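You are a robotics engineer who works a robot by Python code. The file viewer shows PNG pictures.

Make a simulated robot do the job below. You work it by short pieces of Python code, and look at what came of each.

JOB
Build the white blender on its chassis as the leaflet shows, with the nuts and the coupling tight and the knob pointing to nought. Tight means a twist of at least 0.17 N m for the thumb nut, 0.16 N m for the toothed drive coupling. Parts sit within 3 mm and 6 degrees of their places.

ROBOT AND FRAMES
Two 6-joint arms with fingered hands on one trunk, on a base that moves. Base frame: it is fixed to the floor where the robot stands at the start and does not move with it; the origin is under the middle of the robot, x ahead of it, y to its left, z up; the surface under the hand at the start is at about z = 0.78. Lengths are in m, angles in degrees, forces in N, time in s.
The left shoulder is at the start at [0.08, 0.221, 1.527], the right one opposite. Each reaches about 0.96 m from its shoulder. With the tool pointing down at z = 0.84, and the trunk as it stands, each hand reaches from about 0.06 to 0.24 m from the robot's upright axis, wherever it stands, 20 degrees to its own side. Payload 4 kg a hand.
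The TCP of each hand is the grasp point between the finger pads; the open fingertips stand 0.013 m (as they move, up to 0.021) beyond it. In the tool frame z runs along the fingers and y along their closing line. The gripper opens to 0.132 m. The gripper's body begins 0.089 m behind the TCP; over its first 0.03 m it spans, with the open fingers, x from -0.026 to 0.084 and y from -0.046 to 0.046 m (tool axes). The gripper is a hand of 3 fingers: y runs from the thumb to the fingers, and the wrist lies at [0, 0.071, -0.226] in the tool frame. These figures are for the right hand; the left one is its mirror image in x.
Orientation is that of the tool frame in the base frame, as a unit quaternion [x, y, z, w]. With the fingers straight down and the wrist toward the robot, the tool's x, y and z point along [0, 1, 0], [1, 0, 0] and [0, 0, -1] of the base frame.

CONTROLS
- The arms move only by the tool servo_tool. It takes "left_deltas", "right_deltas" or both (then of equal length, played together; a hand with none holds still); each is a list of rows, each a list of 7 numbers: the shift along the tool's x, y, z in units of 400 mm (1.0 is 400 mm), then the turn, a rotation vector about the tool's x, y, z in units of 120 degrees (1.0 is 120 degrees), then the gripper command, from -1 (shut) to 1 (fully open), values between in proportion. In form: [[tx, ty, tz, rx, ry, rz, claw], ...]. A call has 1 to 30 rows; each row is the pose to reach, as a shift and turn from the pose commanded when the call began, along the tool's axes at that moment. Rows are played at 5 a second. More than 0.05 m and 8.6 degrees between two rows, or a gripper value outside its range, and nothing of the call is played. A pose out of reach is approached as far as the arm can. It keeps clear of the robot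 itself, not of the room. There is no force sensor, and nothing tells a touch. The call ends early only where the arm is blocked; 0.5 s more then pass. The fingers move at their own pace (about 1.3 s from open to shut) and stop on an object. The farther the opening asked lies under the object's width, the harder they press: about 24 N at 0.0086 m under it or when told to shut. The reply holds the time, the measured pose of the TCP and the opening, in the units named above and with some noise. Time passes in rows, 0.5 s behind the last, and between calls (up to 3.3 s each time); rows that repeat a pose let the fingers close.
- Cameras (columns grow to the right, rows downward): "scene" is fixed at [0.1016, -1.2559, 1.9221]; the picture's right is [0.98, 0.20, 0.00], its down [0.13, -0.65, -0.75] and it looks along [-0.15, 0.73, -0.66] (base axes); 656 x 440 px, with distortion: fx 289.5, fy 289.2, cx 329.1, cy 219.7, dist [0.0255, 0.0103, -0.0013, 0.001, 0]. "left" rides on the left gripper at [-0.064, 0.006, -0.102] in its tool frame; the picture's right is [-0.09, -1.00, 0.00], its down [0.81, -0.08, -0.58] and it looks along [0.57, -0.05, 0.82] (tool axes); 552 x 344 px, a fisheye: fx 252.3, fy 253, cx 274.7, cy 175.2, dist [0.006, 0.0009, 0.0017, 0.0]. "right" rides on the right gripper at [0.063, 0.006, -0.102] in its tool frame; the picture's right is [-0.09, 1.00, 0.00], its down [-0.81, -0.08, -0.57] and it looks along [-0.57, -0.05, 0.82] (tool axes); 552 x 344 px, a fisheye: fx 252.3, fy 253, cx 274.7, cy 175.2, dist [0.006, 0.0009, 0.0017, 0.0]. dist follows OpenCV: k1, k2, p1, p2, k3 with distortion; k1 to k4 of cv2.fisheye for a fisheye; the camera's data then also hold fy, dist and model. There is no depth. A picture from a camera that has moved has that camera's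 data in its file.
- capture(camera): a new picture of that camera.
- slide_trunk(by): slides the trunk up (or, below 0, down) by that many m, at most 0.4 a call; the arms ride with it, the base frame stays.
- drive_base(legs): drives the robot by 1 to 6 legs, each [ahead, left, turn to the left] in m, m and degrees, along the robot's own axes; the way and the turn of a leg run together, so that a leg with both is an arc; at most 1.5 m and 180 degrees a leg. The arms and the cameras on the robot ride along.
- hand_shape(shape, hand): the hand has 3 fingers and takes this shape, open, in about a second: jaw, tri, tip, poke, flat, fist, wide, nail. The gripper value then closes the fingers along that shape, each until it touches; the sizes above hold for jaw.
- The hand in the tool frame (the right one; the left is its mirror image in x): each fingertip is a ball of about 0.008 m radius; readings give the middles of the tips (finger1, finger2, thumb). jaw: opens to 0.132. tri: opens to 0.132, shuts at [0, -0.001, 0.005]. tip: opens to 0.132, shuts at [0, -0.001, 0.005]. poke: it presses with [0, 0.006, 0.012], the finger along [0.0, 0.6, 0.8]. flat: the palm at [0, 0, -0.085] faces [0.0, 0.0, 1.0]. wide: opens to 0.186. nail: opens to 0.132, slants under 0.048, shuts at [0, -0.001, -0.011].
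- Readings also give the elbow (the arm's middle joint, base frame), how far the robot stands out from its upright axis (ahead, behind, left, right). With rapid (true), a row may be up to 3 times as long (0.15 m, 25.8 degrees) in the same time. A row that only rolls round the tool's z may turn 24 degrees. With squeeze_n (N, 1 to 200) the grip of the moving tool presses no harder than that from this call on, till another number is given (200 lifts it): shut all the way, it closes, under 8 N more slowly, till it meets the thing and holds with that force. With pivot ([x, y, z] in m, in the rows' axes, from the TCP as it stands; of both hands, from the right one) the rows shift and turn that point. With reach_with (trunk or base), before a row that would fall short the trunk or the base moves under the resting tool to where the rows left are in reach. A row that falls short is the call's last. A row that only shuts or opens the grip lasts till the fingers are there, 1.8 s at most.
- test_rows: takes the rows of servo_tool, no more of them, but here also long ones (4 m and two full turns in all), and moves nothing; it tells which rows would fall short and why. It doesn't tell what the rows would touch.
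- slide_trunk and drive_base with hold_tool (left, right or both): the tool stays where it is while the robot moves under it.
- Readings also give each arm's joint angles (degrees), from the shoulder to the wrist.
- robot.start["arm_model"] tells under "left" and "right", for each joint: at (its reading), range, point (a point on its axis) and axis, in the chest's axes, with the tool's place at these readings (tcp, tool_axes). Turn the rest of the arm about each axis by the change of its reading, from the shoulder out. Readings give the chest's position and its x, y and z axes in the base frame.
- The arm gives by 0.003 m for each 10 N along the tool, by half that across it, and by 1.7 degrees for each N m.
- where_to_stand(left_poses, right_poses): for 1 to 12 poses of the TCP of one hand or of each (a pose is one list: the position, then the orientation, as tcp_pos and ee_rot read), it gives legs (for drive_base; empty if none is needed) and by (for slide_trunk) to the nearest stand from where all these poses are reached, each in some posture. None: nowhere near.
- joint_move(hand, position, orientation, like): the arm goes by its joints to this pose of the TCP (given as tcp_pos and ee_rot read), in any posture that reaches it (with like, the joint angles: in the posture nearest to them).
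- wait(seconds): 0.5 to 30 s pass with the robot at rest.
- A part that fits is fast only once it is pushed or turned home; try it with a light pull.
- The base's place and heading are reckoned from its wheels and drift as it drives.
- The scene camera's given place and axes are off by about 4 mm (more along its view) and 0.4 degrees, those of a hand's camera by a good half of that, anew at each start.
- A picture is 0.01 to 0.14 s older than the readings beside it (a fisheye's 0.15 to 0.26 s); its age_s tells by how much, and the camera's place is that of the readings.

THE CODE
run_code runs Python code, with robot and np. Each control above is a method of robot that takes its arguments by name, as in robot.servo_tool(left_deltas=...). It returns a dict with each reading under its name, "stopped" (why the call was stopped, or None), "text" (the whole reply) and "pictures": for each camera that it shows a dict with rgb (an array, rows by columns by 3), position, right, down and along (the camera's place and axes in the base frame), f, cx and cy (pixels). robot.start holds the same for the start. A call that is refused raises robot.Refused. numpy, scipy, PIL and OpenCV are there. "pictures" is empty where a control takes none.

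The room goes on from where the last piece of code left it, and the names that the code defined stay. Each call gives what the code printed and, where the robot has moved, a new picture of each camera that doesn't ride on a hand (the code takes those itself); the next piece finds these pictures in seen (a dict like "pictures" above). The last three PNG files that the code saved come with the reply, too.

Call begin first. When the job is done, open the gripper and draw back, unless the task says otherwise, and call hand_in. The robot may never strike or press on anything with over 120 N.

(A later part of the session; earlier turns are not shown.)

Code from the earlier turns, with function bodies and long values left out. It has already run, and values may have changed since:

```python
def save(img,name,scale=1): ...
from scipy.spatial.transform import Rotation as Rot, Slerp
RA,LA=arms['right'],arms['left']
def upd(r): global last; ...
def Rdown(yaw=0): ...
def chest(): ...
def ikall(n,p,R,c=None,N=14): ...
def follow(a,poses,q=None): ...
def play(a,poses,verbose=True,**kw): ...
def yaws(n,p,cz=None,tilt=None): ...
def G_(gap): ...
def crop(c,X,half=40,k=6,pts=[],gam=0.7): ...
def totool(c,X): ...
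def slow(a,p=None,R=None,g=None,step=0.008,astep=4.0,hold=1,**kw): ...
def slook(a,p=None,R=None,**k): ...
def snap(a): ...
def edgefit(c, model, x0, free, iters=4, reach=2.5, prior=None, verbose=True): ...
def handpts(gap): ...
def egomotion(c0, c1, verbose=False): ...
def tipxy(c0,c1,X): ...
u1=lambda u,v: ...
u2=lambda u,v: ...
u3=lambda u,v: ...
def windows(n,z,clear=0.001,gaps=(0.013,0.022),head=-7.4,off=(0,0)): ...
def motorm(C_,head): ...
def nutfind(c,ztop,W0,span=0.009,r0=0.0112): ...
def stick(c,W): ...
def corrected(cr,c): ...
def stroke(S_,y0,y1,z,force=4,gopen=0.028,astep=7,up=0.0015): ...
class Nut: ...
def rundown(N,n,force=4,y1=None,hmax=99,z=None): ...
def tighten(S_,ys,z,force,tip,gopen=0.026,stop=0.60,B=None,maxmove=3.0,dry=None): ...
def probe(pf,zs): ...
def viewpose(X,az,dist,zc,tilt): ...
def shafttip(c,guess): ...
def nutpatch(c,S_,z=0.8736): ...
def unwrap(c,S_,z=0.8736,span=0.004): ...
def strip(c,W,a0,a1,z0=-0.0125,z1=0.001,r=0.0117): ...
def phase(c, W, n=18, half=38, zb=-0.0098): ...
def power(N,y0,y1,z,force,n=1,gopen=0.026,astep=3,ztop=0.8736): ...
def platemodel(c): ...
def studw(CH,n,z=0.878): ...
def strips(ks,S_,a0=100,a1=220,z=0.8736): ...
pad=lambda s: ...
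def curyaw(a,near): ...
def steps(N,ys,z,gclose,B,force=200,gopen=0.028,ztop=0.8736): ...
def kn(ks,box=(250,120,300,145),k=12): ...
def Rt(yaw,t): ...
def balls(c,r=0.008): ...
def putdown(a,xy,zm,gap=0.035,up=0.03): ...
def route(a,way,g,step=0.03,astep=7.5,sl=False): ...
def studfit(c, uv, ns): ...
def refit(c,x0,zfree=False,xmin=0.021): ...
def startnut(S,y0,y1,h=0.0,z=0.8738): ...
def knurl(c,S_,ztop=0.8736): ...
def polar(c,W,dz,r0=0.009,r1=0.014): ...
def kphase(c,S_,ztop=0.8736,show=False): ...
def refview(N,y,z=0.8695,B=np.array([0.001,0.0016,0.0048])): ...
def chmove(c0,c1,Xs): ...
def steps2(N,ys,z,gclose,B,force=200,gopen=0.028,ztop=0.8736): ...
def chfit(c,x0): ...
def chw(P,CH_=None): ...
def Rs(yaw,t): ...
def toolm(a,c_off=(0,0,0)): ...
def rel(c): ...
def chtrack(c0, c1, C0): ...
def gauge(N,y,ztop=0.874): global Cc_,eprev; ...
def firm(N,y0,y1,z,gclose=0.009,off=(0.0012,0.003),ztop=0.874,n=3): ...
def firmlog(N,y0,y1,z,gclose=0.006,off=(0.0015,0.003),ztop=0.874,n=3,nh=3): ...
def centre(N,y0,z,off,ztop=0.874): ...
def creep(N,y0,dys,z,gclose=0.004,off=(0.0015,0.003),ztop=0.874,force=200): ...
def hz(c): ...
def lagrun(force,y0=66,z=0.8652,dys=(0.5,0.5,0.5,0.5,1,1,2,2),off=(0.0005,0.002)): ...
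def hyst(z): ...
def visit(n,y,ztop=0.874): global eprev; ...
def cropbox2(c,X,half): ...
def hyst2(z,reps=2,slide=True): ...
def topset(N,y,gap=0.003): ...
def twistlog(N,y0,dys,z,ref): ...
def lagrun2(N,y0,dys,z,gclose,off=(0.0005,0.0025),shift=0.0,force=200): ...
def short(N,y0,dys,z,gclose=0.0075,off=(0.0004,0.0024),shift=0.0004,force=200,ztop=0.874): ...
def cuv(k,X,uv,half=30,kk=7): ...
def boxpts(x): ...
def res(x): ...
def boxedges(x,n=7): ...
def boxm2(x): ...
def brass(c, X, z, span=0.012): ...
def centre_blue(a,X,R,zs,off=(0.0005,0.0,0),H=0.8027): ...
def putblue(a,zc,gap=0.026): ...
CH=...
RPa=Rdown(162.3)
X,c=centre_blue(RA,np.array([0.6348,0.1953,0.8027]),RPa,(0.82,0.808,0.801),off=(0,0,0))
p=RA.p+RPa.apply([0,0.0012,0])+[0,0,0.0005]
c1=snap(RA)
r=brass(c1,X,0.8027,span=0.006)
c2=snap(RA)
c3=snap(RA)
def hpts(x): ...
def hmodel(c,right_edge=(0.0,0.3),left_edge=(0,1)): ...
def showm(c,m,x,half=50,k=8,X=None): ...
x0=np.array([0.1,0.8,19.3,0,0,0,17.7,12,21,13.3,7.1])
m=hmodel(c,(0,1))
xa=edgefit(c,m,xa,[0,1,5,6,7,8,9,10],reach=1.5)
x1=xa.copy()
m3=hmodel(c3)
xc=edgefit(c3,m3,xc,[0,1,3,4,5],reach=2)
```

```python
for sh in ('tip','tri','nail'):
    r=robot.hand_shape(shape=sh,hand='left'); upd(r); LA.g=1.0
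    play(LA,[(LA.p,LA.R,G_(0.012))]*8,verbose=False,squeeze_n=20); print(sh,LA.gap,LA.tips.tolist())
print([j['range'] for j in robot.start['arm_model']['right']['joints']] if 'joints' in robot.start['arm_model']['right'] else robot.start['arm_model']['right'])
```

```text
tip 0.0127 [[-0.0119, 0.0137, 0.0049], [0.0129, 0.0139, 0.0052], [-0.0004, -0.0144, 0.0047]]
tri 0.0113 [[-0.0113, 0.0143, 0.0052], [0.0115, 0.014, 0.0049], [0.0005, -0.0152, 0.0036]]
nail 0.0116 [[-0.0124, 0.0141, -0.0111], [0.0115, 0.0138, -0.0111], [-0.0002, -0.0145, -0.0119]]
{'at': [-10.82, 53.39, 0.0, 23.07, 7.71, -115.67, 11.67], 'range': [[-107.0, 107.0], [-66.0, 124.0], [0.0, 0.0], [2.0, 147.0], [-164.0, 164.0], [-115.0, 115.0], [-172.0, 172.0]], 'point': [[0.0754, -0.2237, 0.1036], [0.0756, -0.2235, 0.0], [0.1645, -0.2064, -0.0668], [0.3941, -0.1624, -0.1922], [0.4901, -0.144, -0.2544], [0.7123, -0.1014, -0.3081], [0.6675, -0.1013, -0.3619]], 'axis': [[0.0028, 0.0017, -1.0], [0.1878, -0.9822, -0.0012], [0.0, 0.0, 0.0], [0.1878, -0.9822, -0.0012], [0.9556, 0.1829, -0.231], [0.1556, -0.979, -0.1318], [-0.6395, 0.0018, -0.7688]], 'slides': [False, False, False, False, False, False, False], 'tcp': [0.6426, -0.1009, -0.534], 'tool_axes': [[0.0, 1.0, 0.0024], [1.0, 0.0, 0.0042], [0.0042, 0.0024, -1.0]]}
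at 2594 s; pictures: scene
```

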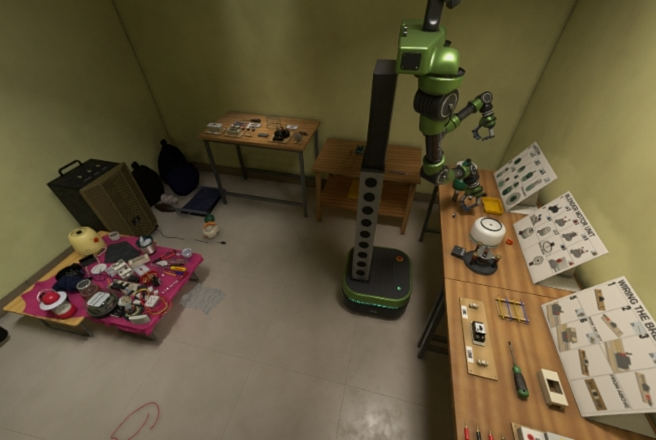

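```python
PR=chw([0,-0.02185,0.88]); PL=chw([0,0.02185,0.88]); print(PR,PL,chest()[0])
for z in (0.88,0.945):
    print(z,yaws('right',[PR[0],PR[1],z]),yaws('left',[PR[0],PR[1],z]))
    for dy in (0.05,0.1,0.15):
        print('  base dy',-dy,yaws('right',[PR[0],PR[1]+dy,z]))
for y in (146,156,166,176,-14,-24,-34):
    print(y,[np.round(s) for s in ikall('right',PR,Rdown(y))])
```

```text
[ 0.6509 -0.1992  0.88  ] [ 0.6684 -0.1592  0.88  ] [0.1939 0.1008 1.5387]
0.88 [[-180, -70], [50, 160]] [[120, 120], [140, 140]]
  base dy -0.05 [[-170, -60], [60, 160]]
  base dy -0.1 [[-160, -60], [60, 170]]
  base dy -0.15 [[-180, -180], [-160, -50], [70, 170]]
0.945 [[-180, -90], [70, 160]] [[-180, -170], [60, 110], [140, 170]]
  base dy -0.05 [[-170, -80], [70, 160]]
  base dy -0.1 [[-160, -70], [80, 170]]
  base dy -0.15 [[-180, -180], [-160, -70], [90, 170]]
146 [array([   7.,   -8.,   95.,  -22.,  -52., -145.]), array([  7.,  -8.,  95., 158.,  52.,  35.])]
156 [array([   9.,   -9.,   96.,  -13.,  -49., -159.])]
166 []
176 [array([ 13.,  -9.,  96.,   8., -47., 168.])]
-14 []
-24 []
-34 []
at 2594 s; pictures: none, as the robot has not moved
```

```python
slow(RA,[0.62,0.20,0.82],Rdown(152.3),step=0.005,hold=1)
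c0,c1,c2=putblue(RA,0.8015,gap=0.024)
save(np.hstack([crop(k,k['cp'],50,5) for k in (c0,c1,c2)]),'a.png')
r=brass(c2,np.array([0.62,0.20,0.8027]),0.8027,span=0.006); print(r, np.round(totool(c2,r[0])*1e3,1))
```

```text
right t=2595.3 pos=[0.6259 0.1968 0.82  ] err(mm)=[ 5.9 -3.2  0. ] roterr=[-0.5  0.1  0.4] gap=0.004 q=[-50.3, 16.5, 0.0, 55.1, -42.8, -68.6, -87.1]
right t=2599.1 pos=[0.6253 0.1968 0.8001] err(mm)=[ 5.3 -3.2 -0.6] roterr=[-0.2 -0.1 -0.1] gap=0.0041 q=[-50.3, 18.2, 0.0, 49.0, -44.1, -65.3, -83.2]
right t=2603.2 pos=[0.625  0.1971 0.8243] err(mm)=[ 5.  -2.9 -1.4] roterr=[-0.1 -0.1 -0.1] gap=0.024 q=[-50.2, 15.7, 0.0, 57.1, -42.4, -69.4, -87.4]
(array([0.6174, 0.1993, 0.8027]), np.float64(71.14331821381303), array([ 6.9324, 12.9676])) [ 1.8  2.  23. ]
at 2603 s; pictures: scene, a.png
```

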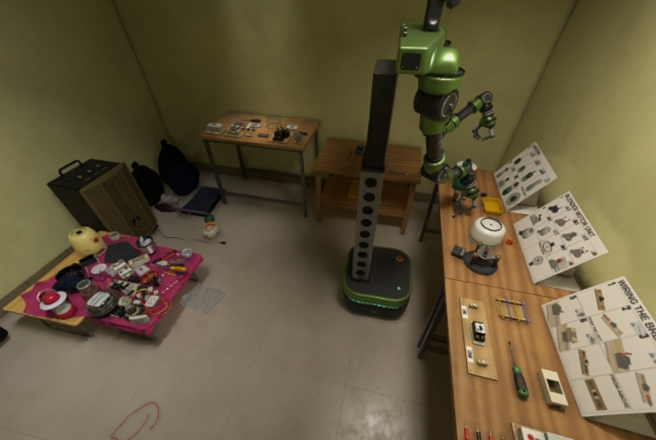

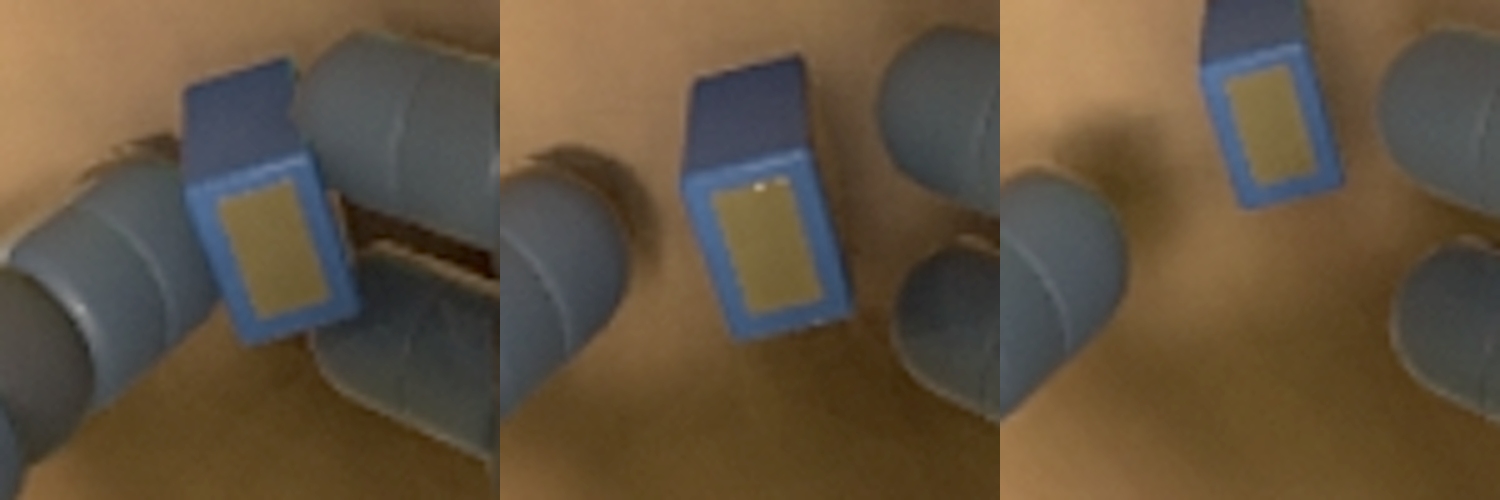

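```python
def hfit(c,x,free=(0,1,3,4,5),re=(0,0.3),le=(0,1)):
    m=hmodel(c,re,le); x=edgefit(c,m,x,[0,1,5],reach=3.5,verbose=False); x=edgefit(c,m,x,list(free),reach=2,verbose=False); return edgefit(c,m,x,list(free),reach=1.5),m
def grip_blue(X,R,off,force=3.5,z=0.8015):
    X,c=centre_blue(RA,X,R,(0.81,z),off=off)
    tcp=X-R.apply(off); c=slook(RA,[tcp[0],tcp[1],z],R,step=0.002); r=brass(c,X,0.8027,span=0.006); print('before',np.round(totool(c,r[0])*1e3,1),r[1])
    play(RA,[(RA.p,RA.R,-1)]*8,squeeze_n=force,verbose=False); c1=snap(RA); r=brass(c1,X,0.8027,span=0.006); print('after',np.round(totool(c1,r[0])*1e3,1),r[1],RA.gap,RA.tips.tolist())
    return c,c1,r
RPa=Rdown(161.2)
c,c1,r=grip_blue(r[0],RPa,(-0.0008,0.0003,0))
save(np.hstack([crop(k,k['cp'],50,6) for k in (c,c1)]),'a.png')
```

```text
right t=2604.9 pos=[0.6232 0.1953 0.8075] err(mm)=[ 5.8 -3.2 -2.5] roterr=[-0.4 -0.2 -0.3] gap=0.024 q=[-50.1, 14.9, 0.0, 55.3, -43.5, -62.0, -92.4]
holder in tool [-0.5  0.9  7.3] 72.0 [ 7.  13.4]
right t=2606.5 pos=[0.6235 0.1961 0.8005] err(mm)=[ 6.7 -2.3 -1. ] roterr=[-0.5 -0.1 -0.2] gap=0.024 q=[-50.2, 15.7, 0.0, 52.9, -44.2, -60.9, -90.9]
holder in tool [ 0.5  0.1 -1.2] 71.5 [ 7.  13.2]
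right t=2607.7 pos=[0.6233 0.1928 0.8004] err(mm)=[ 6.8 -4.3 -1.1] roterr=[-0.5 -0.1 -0.2] gap=0.024 q=[-50.0, 15.4, 0.0, 53.2, -44.2, -60.7, -91.1]
before [-1.6  1.1 -1.2] 71.58620964493838
after [-3.  -0.  -1.2] 72.23871692543702 0.0081 [[0.0123, 0.0111, 0.0056], [-0.0118, 0.0121, 0.0057], [0.0002, -0.0135, 0.0033]]
at 2610 s; pictures: scene, a.png
```

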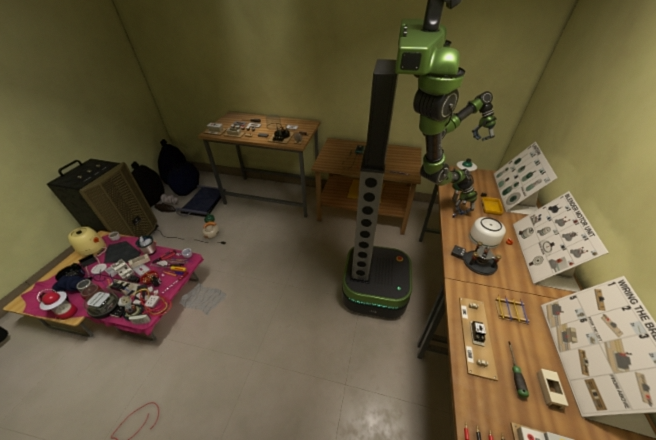

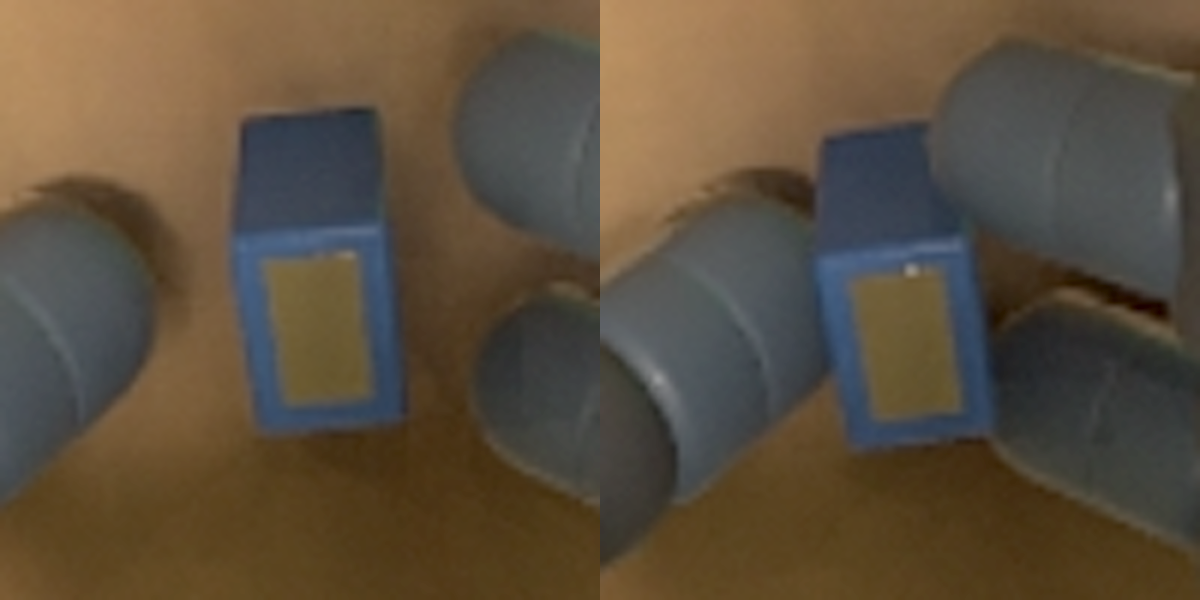

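```python
slow(RA,RA.p+[0,0,0.006],step=0.002,hold=2,verbose=False)
slow(RA,RA.p+[0,0,0.03],step=0.005,hold=3)
c3=snap(RA); print(RA.tips,RA.gap)
x1=xa.copy(); x1[[0,1,2,5]]=[-3.5,0,19.8,0]
HA,m3=hfit(c3,x1,re=(0,0)); HA2,_=hfit(c3,HA,free=range(6),re=(0,0))
save(np.hstack([crop(c1,c1['cp'],50,8),showm(c3,m3,HA)]),'a.png')
```

```text
right t=2614.6 pos=[0.6224 0.1942 0.8364] err(mm)=[ 5.9 -2.9 -1.1] roterr=[-0.5 -0.2 -0.3] gap=0.0081 q=[-50.2, 12.4, 0.0, 64.0, -41.5, -66.6, -96.9]
[[ 0.0123  0.0111  0.0056]
 [-0.0118  0.0121  0.0057]
 [ 0.0002 -0.0135  0.0033]] 0.0081
fit [-3.46 -1.02 19.8   2.51  0.9  -1.07 19.41 11.9  19.52 13.82  7.28] rms 0.11
fit [-3.37 -1.08 19.86  2.66  1.63 -0.87 19.41 11.9  19.52 13.82  7.28] rms 0.12
at 2615 s; pictures: scene, a.png
```

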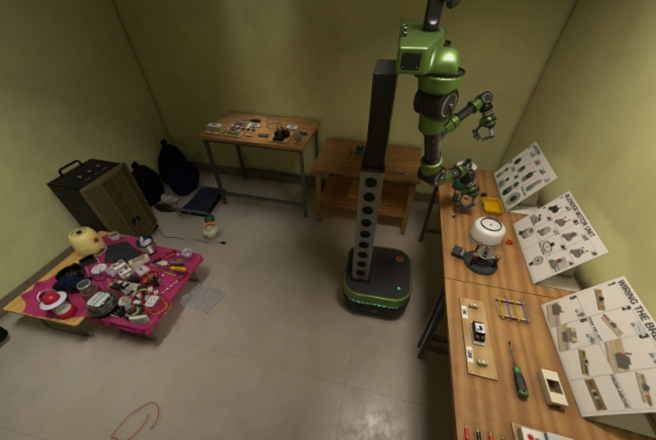

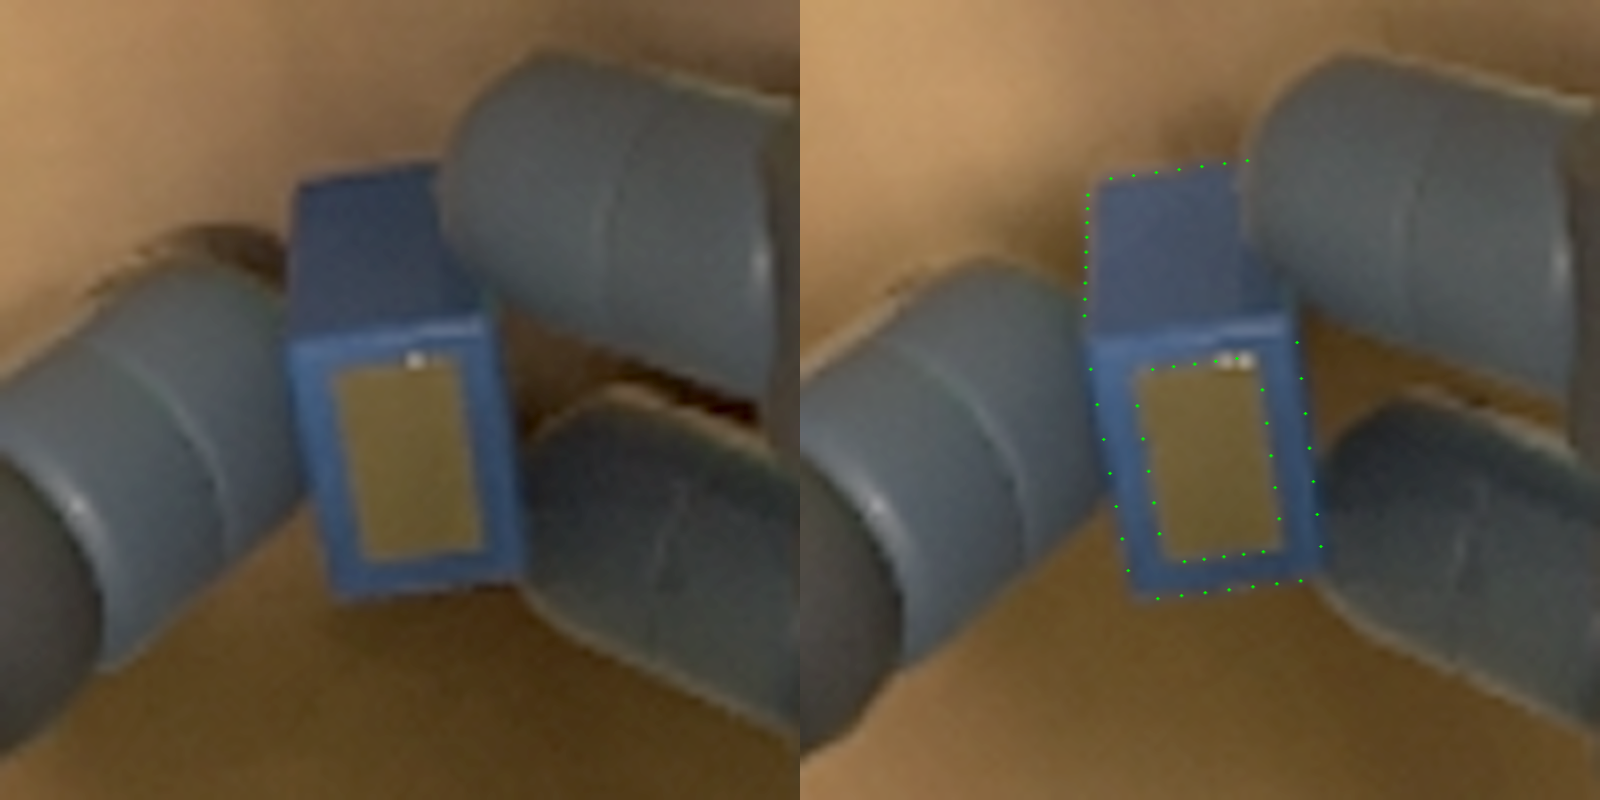

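```python
x1=xa.copy(); x1[[0,1,2,5]]=[-2.2,1,19.8,0]
_=hfit(c,x1,re=(0,1))
way=[([0.61,0.17,0.945],Rdown(158)),([0.59,0.0,0.945],Rdown(152)),([PR[0]-0.01,PR[1]-0.012,0.945],Rdown(153))]
ps=route(RA,way,-1,step=0.014,astep=4,sl=True); f=follow(RA,ps); print(f,len(ps))
if f[0]=='ok':
    play(RA,ps+[ps[-1]]*3); c=snap(RA); save(c['rgb'],'a.png',2); print(RA.tips,RA.gap)
```

```text
fit [-2.31  1.23 19.8  -0.75  0.54  0.06 19.41 11.9  19.52 13.82  7.28] rms 0.11
('ok', np.float64(11.1), array([  11.,  -11.,  108.,  -12.,  -59., -161.])) 43
right t=2624.2 pos=[ 0.6464 -0.214   0.9451] err(mm)=[ 5.5 -2.8  0.1] roterr=[-0.3 -0.  -0.3] gap=0.0081 q=[11.1, -10.2, 0.0, 107.9, -12.3, -59.3, -161.1]
[[ 0.0123  0.0111  0.0056]
 [-0.0114  0.0121  0.0047]
 [ 0.0002 -0.0135  0.0033]] 0.0081
at 2624 s; pictures: scene, a.png
```

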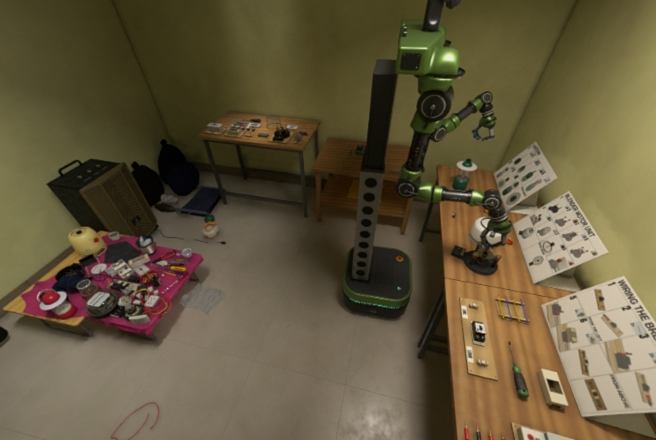

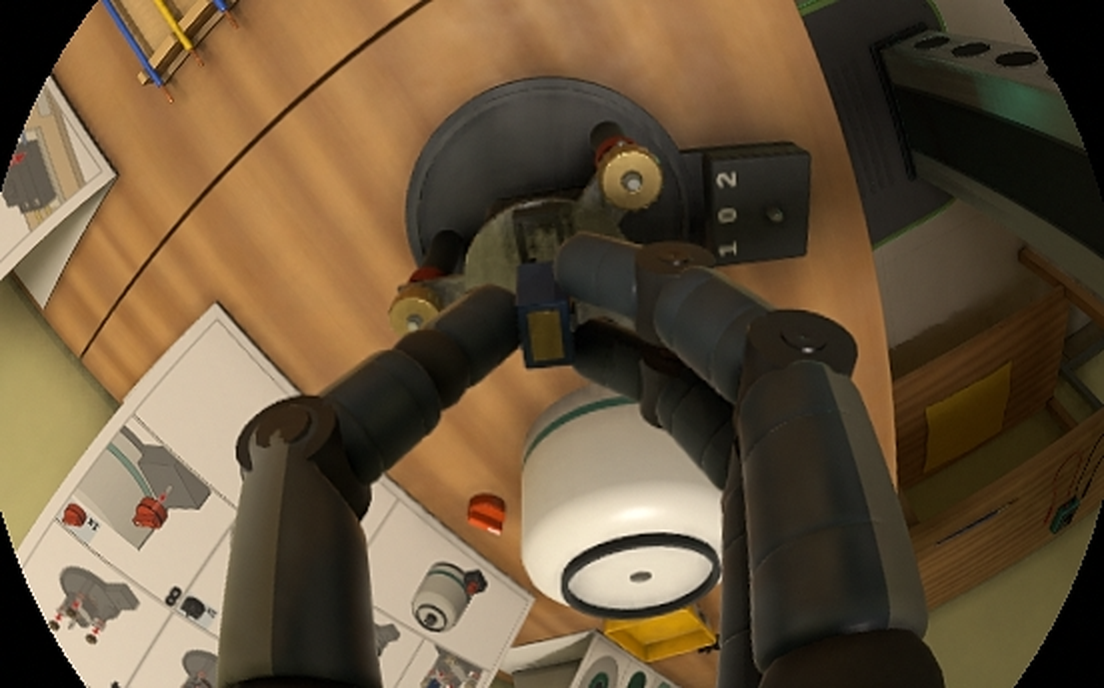

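```python
def pocketm(x):
    # x: centre x,y (mm), outward direction (deg), top z (mm), Li, Wi, wall
    R_=Rot.from_euler('z',x[2],degrees=True); Wd=lambda P:(R_.apply(np.asarray(P,float))+[x[0],x[1],x[3]])/1e3; out=[]
    def seg(a,b,n=9):
        t=np.linspace(0,1,n); out.append((Wd(np.array(a)+(np.array(b)-np.array(a))*t[:,None]),(t>0)&(t<1)))
    for d in (0,x[6]):
        L,W=x[4]/2+d,x[5]/2+d
        seg([L,-W,0],[L,W,0]); seg([-L,-W,0],[L,-W,0]); seg([-L,W,0],[L,W,0])
    return out
def holdpose(H,P,outdeg,dz):
    # tool pose that puts the holder's bottom centre at P+dz, upright, with its +x (tool side) along outdeg
    Rh=Rdown(outdeg-90); Rin=Rot.from_euler('xyz',H[3:6],degrees=True); R=Rh*Rin.inv()
    return np.asarray(P)+[0,0,dz]-R.apply(H[:3]/1e3),R
HA_=HA.copy(); HA_[3]=2.8; HA_[4]=0.5
PK=np.array([PR[0]*1e3,PR[1]*1e3,CH[2]-90+360,870.5,18.9,13.6,2.0])
p,R=holdpose(HA_,[PK[0]/1e3,PK[1]/1e3,0.8705],PK[2],0.045); print(p,R.as_euler('xyz',degrees=True),follow(RA,[(p,R,-1)]))
c=slook(RA,p,R,step=0.005)
k=crop(c,[PK[0]/1e3,PK[1]/1e3,0.8705],50,8,gam=0.55); save(np.hstack([k,crop(c,[PK[0]/1e3,PK[1]/1e3,0.8705],50,8,[(np.vstack([P for P,k_ in pocketm(PK)]),(0,255,0))],gam=0.55)]),'a.png')
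```

```text
[ 0.6494 -0.2025  0.9353] [ 177.1911    0.447  -114.6758] ('ok', np.float64(9.1), array([  10.,   -8.,  105.,  -10.,  -61., -163.]))
right t=2625.9 pos=[ 0.6539 -0.2062  0.9351] err(mm)=[ 4.5 -3.7 -0.2] roterr=[-0.2 -0.4 -0.2] gap=0.008 q=[10.6, -8.0, 0.0, 104.8, -9.8, -60.3, -163.3]
at 2626 s; pictures: scene, a.png
```

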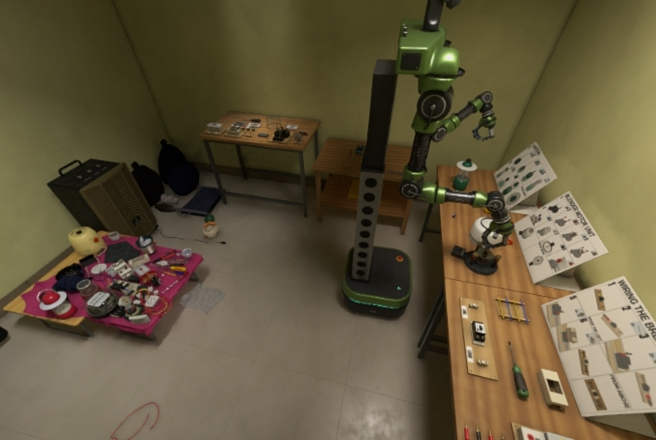

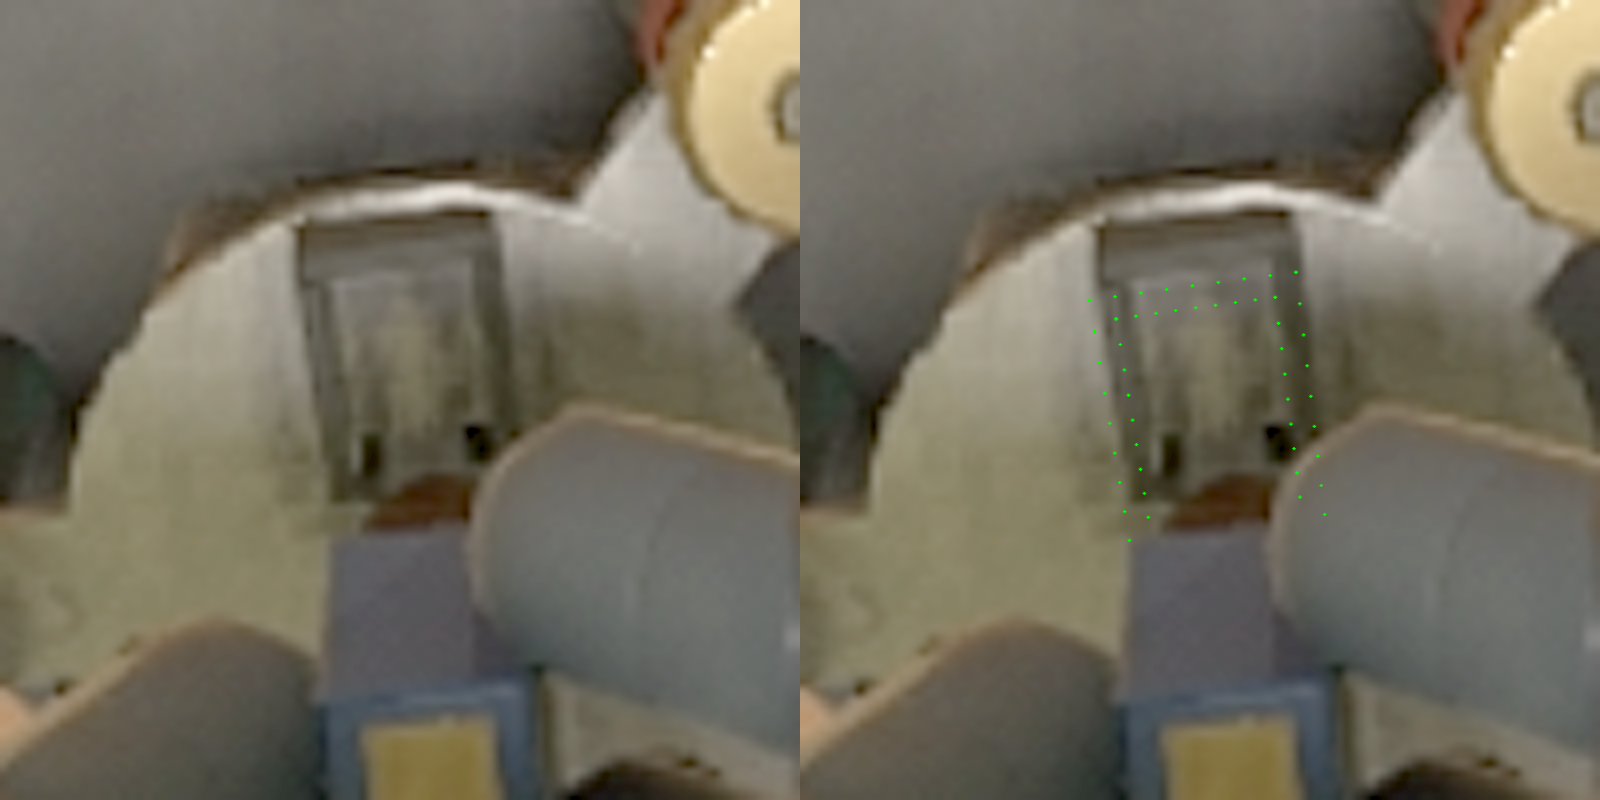

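```python
V=[c]
R0=RA.R; p0=RA.p.copy(); ex=np.array([np.cos(np.radians(PK[2])),np.sin(np.radians(PK[2])),0]); ey=np.array([-ex[1],ex[0],0])
print(ex,ey,R0.apply([1,0,0]),R0.apply([0,1,0]))
for d in ([-0.025,0,0.002],[0.0,0.03,-0.012],[0.042,-0.012,-0.03]):
    q=p0+ex*d[0]+ey*d[1]+[0,0,d[2]]
    if d[2]<0: slow(RA,np.r_[q[:2],p0[2]],hold=0,verbose=False)
    V.append(slook(RA,q)); 
    if d[2]<0: slow(RA,np.r_[q[:2],p0[2]],hold=0,verbose=False)
slow(RA,p0+ex*0.003,hold=2)
Xp=np.array([PK[0]/1e3,PK[1]/1e3,0.8705])+ex*0.003
save(np.hstack([crop(k,Xp,40,7,gam=0.55) for k in V[1:]]),'a.png')
```

```text
[-0.4001 -0.9165  0.    ] [ 0.9165 -0.4001  0.    ] [-0.4175 -0.9087 -0.0078] [-0.9078  0.4166  0.049 ]
right t=2627.6 pos=[ 0.6657 -0.1832  0.9367] err(mm)=[ 6.3 -3.6 -0.6] roterr=[-0.2 -0.4 -0.2] gap=0.008 q=[6.5, -6.9, 0.0, 104.1, -12.5, -61.5, -158.8]
right t=2631.2 pos=[ 0.6835 -0.2159  0.9244] err(mm)=[ 6.6 -1.4  1.1] roterr=[-0.2 -0.4 -0.2] gap=0.008 q=[11.7, -3.4, 0.0, 98.3, -9.3, -58.1, -164.1]
right t=2636.7 pos=[ 0.628  -0.2391  0.905 ] err(mm)=[ 6.4 -2.9 -0.3] roterr=[-0.2 -0.4 -0.2] gap=0.0084 q=[17.6, -10.6, 0.0, 102.2, -5.3, -54.2, -170.7]
right t=2640.3 pos=[ 0.6545 -0.2077  0.9365] err(mm)=[ 6.3 -2.5  1.2] roterr=[-0.2 -0.4 -0.2] gap=0.0084 q=[11.0, -7.9, 0.0, 104.8, -9.6, -60.2, -163.7]
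at 2640 s; pictures: scene, a.png
```

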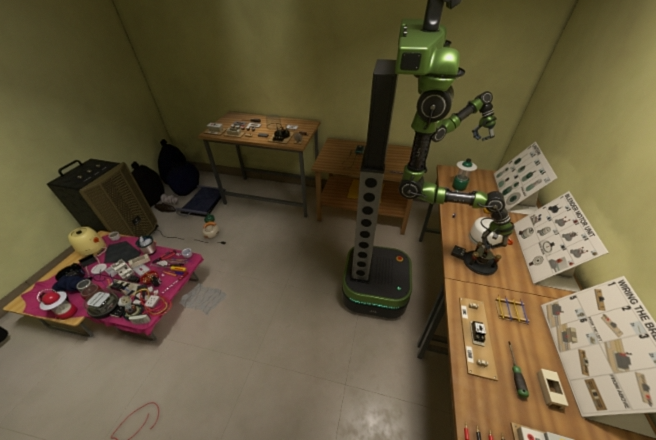

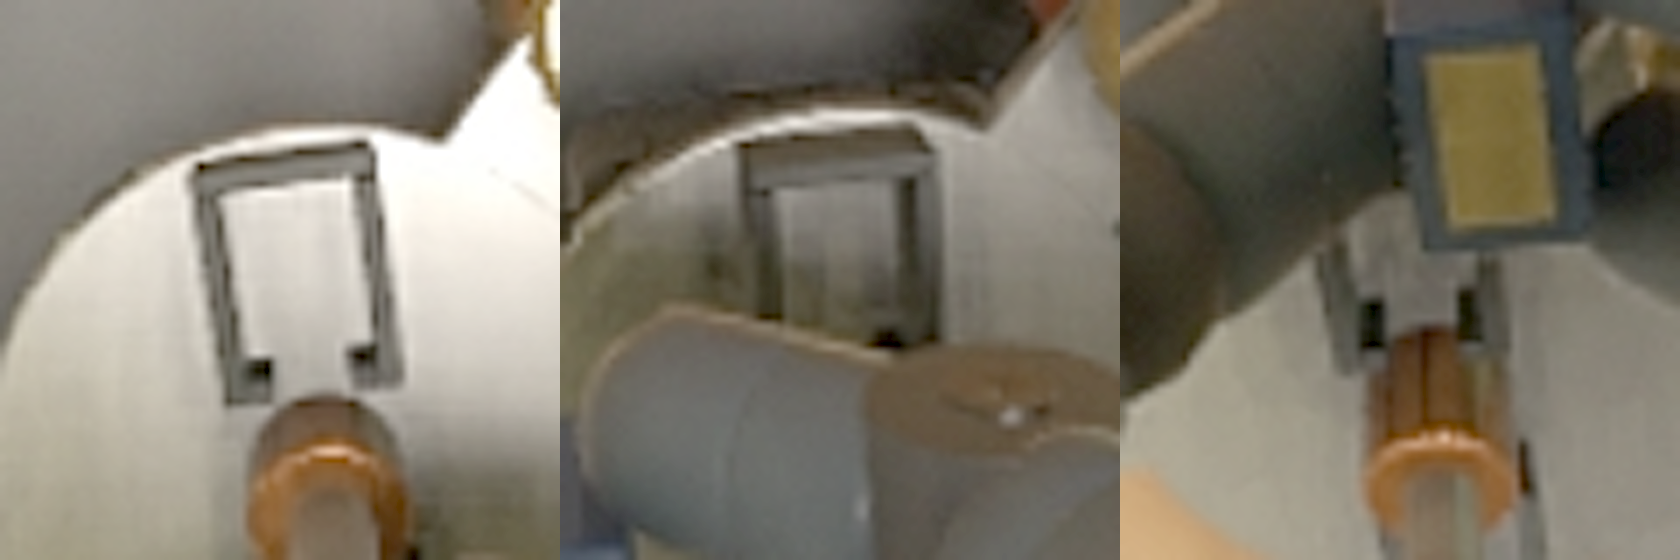

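```python
def pk_model(use):
    def m(x):
        # x: centre x,y (mm), outward dir, top z, Li, Wi, wall, height
        R_=Rot.from_euler('z',x[2],degrees=True); Wd=lambda P:(R_.apply(np.asarray(P,float))+[x[0],x[1],x[3]])/1e3; out=[]
        L,W,w,h=x[4]/2,x[5]/2,x[6],x[7]
        E=dict(ob=([L+w,-W-w,-h],[L+w,W+w,-h],9),oi=([L,-W+1.5,0],[L,W-1.5,0],9),ot=([L+w,-W-w,0],[L+w,W+w,0],9),
               sl=([-L-w,W+w,0],[L+w,W+w,0],13),sr=([-L-w,-W-w,0],[L+w,-W-w,0],13),
               il=([-L-w,W+w,0],[-L-w,4,0],5),ir=([-L-w,-W-w,0],[-L-w,-4,0],5),
               tl=([-L,W,0],[L,W,0],11),tr=([-L,-W,0],[L,-W,0],11),bl=([-L+3,W,-h],[L-5,W,-h],9),br=([-L+3,-W,-h],[L-5,-W,-h],9),
               jl=([-L,W,0],[-L,4,0],4),jr=([-L,-W,0],[-L,-4,0],4))
        for u in use:
            n,lo,hi=(u,0,1) if isinstance(u,str) else u
            a,b,k=E[n]; t=np.linspace(0,1,k); out.append((Wd(np.array(a)+(np.array(b)-np.array(a))*t[:,None]),(t>0)&(t<1)&(t>=lo)&(t<=hi)))
        return out
    return m
x0=np.r_[Xp[:2]*1e3,PK[2],870.5,18.9,13.6,2.0,9.5]
m1=pk_model(['ob','oi','sl','sr','il','ir','bl','br'])
x=edgefit(V[1],m1,x0,[0,1],reach=4); x=edgefit(V[1],m1,x,[0,1,2],reach=2); xg=edgefit(V[1],m1,x,[0,1,2,4,5,6,7],reach=1.5)
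ALL=pk_model(['ob','oi','ot','sl','sr','il','ir','tl','tr','jl','jr'])
def showp(c,x,half=32,k=10,extra=[]): return crop(c,[x[0]/1e3,x[1]/1e3,x[3]/1e3],half,k,[(np.vstack([P for P,k_ in ALL(x)]),(0,255,0))]+extra,gam=0.55)
save(np.vstack([np.hstack([showp(k,xg) for k in V[:2]]),np.hstack([showp(k,xg) for k in V[2:]])]),'a.png')
```

```text
fit [ 648.53 -201.41  246.42  870.5    18.9    13.6     2.      9.5 ] rms 0.26
fit [ 648.54 -201.41  246.59  870.5    18.9    13.6     2.      9.5 ] rms 0.2
fit [ 648.52 -201.44  246.52  870.5    18.87   13.      2.2     8.83] rms 0.09
at 2640 s; pictures: a.png
```

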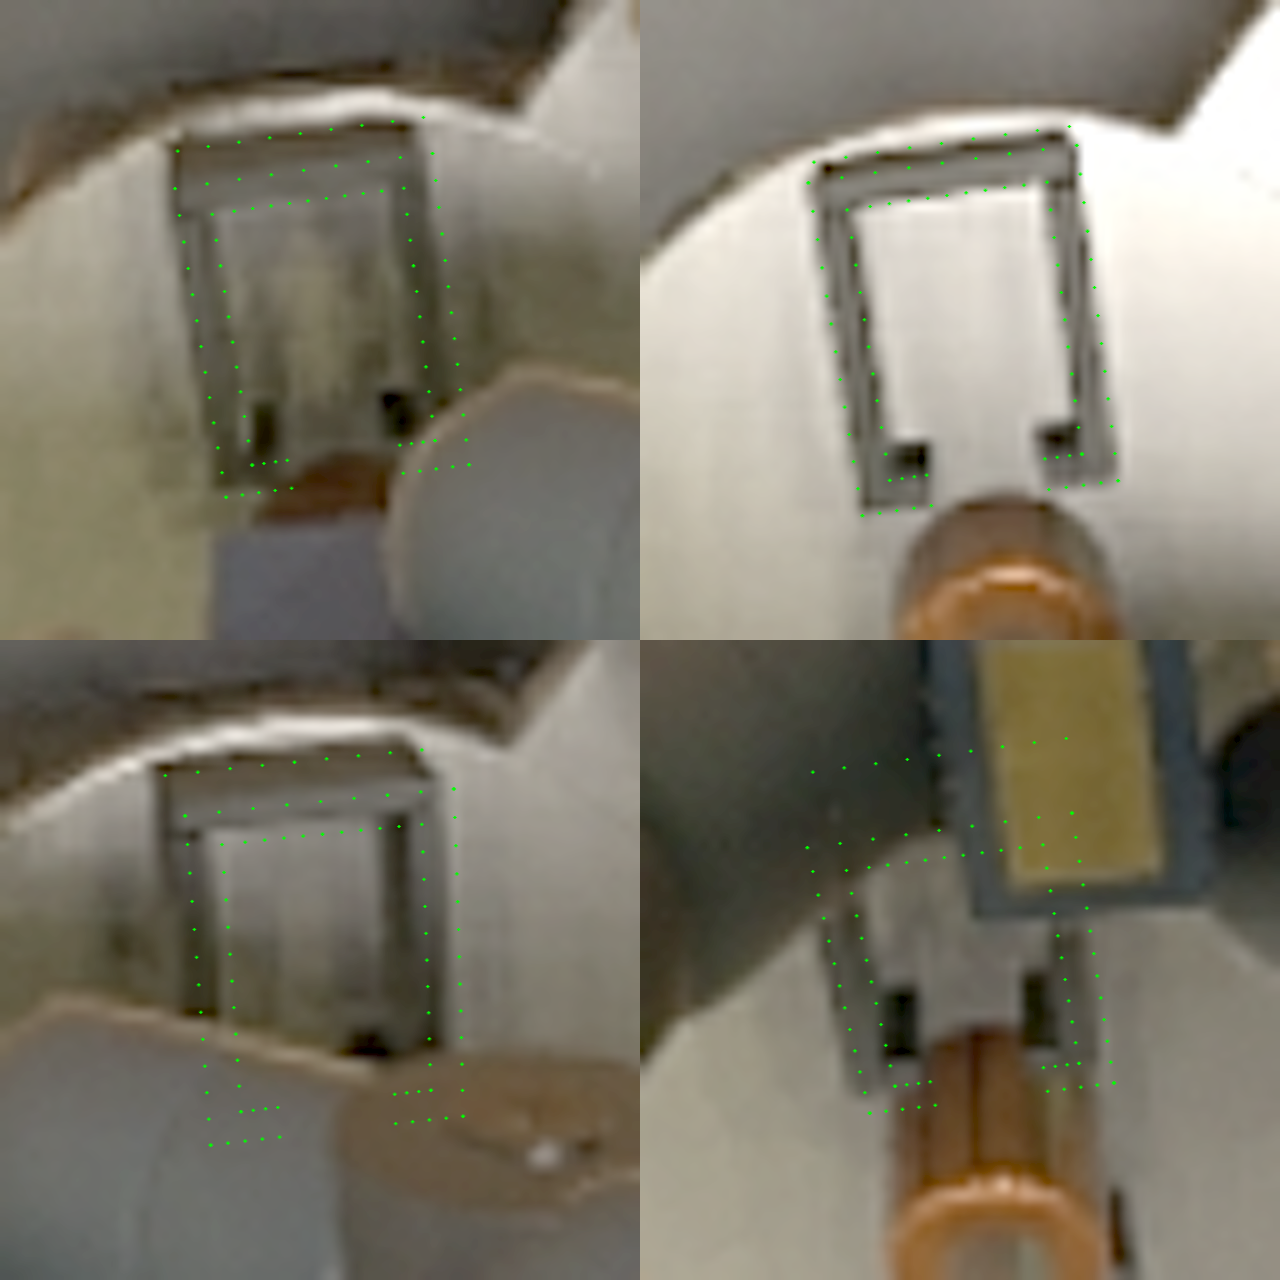

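```python
PK=xg.copy()
print(edgefit(V[0],pk_model(['ob','oi','sl',('sr',0.3,1),'ir']),PK,[0,1],reach=2)[:2])
print(edgefit(V[2],pk_model(['ob','oi',('sl',0.4,1),('sr',0.4,1)]),PK,[0,1],reach=3.5)[:2])
PK[:2]=[648.9,-202.3]
p,R=holdpose(HA_,PK[[0,1,3]]/1e3,PK[2],0.03); slow(RA,p,R,step=0.004,hold=1,verbose=False)
p,R=holdpose(HA_,PK[[0,1,3]]/1e3,PK[2],0.016); slow(RA,p,R,step=0.003,hold=3); c=snap(RA)
save(np.hstack([crop(c,PK[[0,1,3]]/1e3,45,9,gam=0.55),showp(c,PK,45,9)]),'a.png'); print(RA.tips)
```

```text
fit [ 648.9  -202.24  246.52  870.5    18.87   13.      2.2     8.83] rms 0.24
[ 648.9045 -202.2394]
fit [ 647.58 -202.15  246.52  870.5    18.87   13.      2.2     8.83] rms 0.99
[ 647.5839 -202.1547]
right t=2644.1 pos=[ 0.6518 -0.2081  0.9061] err(mm)=[ 4.4 -2.5 -0.2] roterr=[-0.3 -0.3  0.1] gap=0.0084 q=[11.2, -8.0, 0.0, 99.9, -9.6, -55.4, -163.6]
[[ 0.0123  0.0111  0.0056]
 [-0.0114  0.0121  0.0047]
 [ 0.0002 -0.0135  0.0033]]
at 2644 s; pictures: scene, a.png
```

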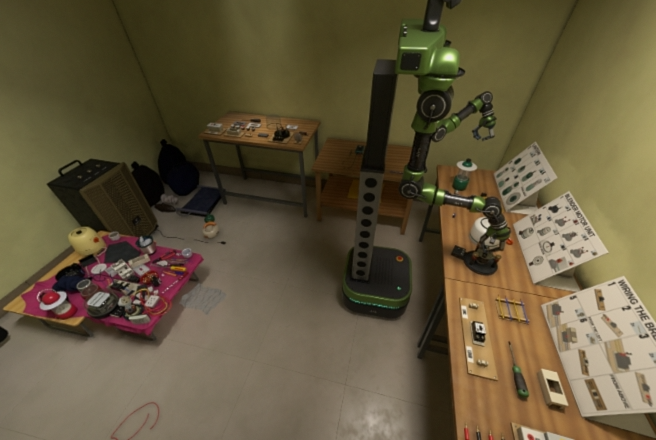

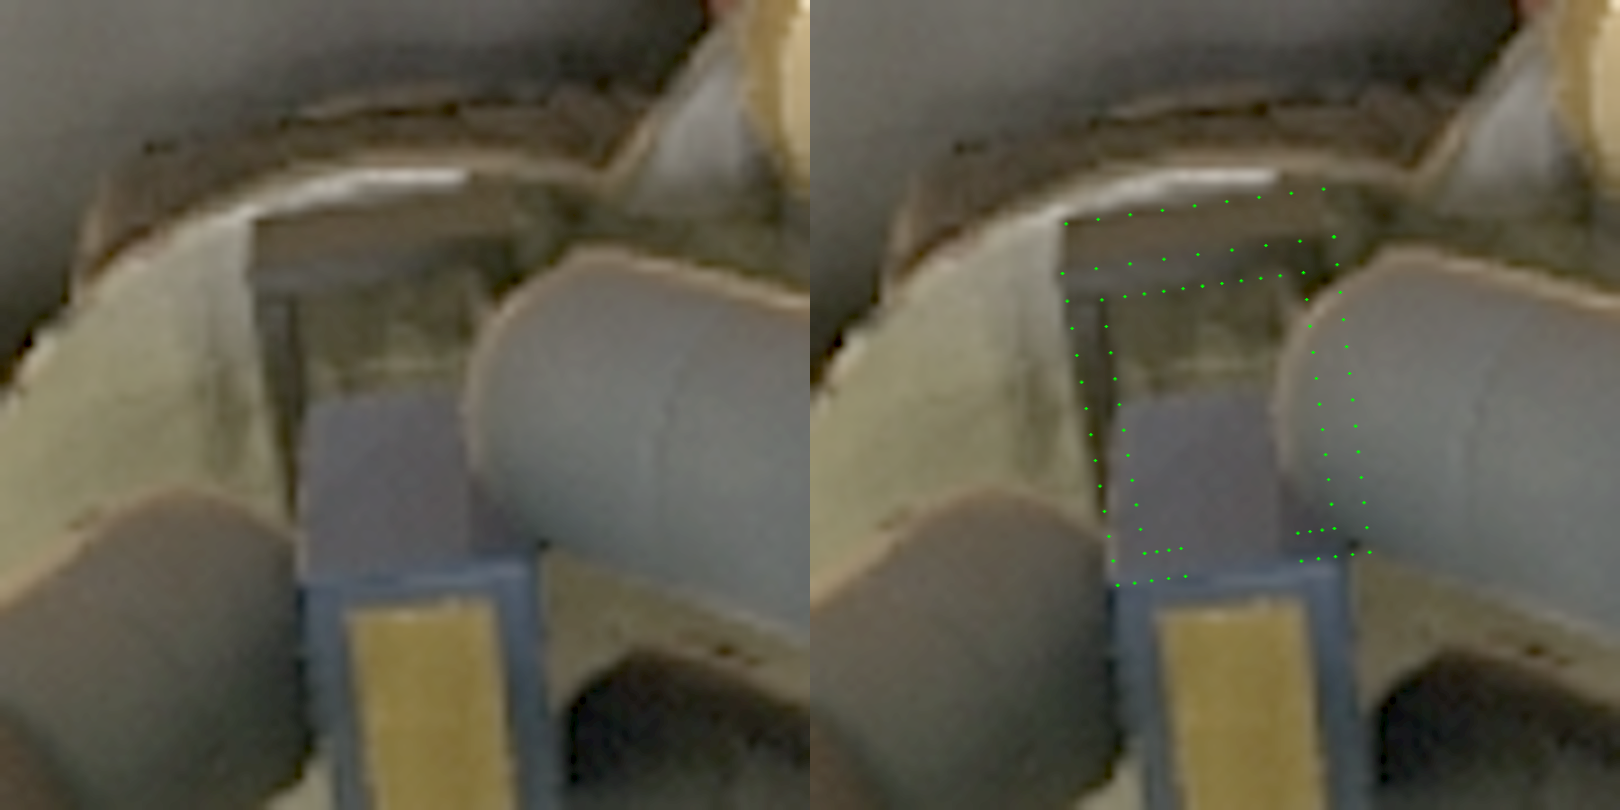

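```python
def pkfit(c,PK,use=['ob','oi',('sl',0.25,1)]):
    return edgefit(c,pk_model(use),PK,[0,1],reach=2)
def rel(c,H,PK):
    # holder's bottom centre in the pocket frame (out, left, up) mm
    P=c['cR'].apply(H[:3])+c['cp']*1e3-PK[[0,1,3]]; return np.round(Rot.from_euler('z',-PK[2],degrees=True).apply(P),2)
HA_[0]=-2.55
x=pkfit(c,PK,[('ob',0,0.7),('oi',0,0.7),('sl',0.25,1)]); print(rel(c,HA_,x)); PK[:2]=x[:2]
h,_=hfit(c,HA,re=(0,0))
p,R=holdpose(HA_,PK[[0,1,3]]/1e3,PK[2],0.005); slow(RA,p,R,step=0.002,hold=3); c=snap(RA)
x=pkfit(c,PK,[('ob',0,0.7),('oi',0,0.6),('sl',0.5,1)]); print(rel(c,HA_,x))
save(np.hstack([crop(c,PK[[0,1,3]]/1e3,45,9,gam=0.55),showp(c,x,45,9)]),'a.png'); print(RA.tips)
```

```text
fit [ 648.93 -203.34  246.52  870.5    18.87   13.      2.2     8.83] rms 0.28
[-0.03 -0.46 15.99]
fit [-3.66 -0.89 19.8   2.29  0.4  -0.27 19.41 11.9  19.52 13.82  7.28] rms 0.23
right t=2646.4 pos=[ 0.6542 -0.2082  0.8965] err(mm)=[ 6.4 -2.4  1.2] roterr=[-0.3 -0.3  0.1] gap=0.0084 q=[11.2, -7.7, 0.0, 97.9, -9.8, -53.6, -163.2]
fit [ 648.46 -203.59  246.52  870.5    18.87   13.      2.2     8.83] rms 0.38
[-0.42  0.34  5.  ]
[[ 0.0123  0.0111  0.0056]
 [-0.0114  0.0121  0.0047]
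 [ 0.0002 -0.0135  0.0033]]
at 2646 s; pictures: scene, a.png
```

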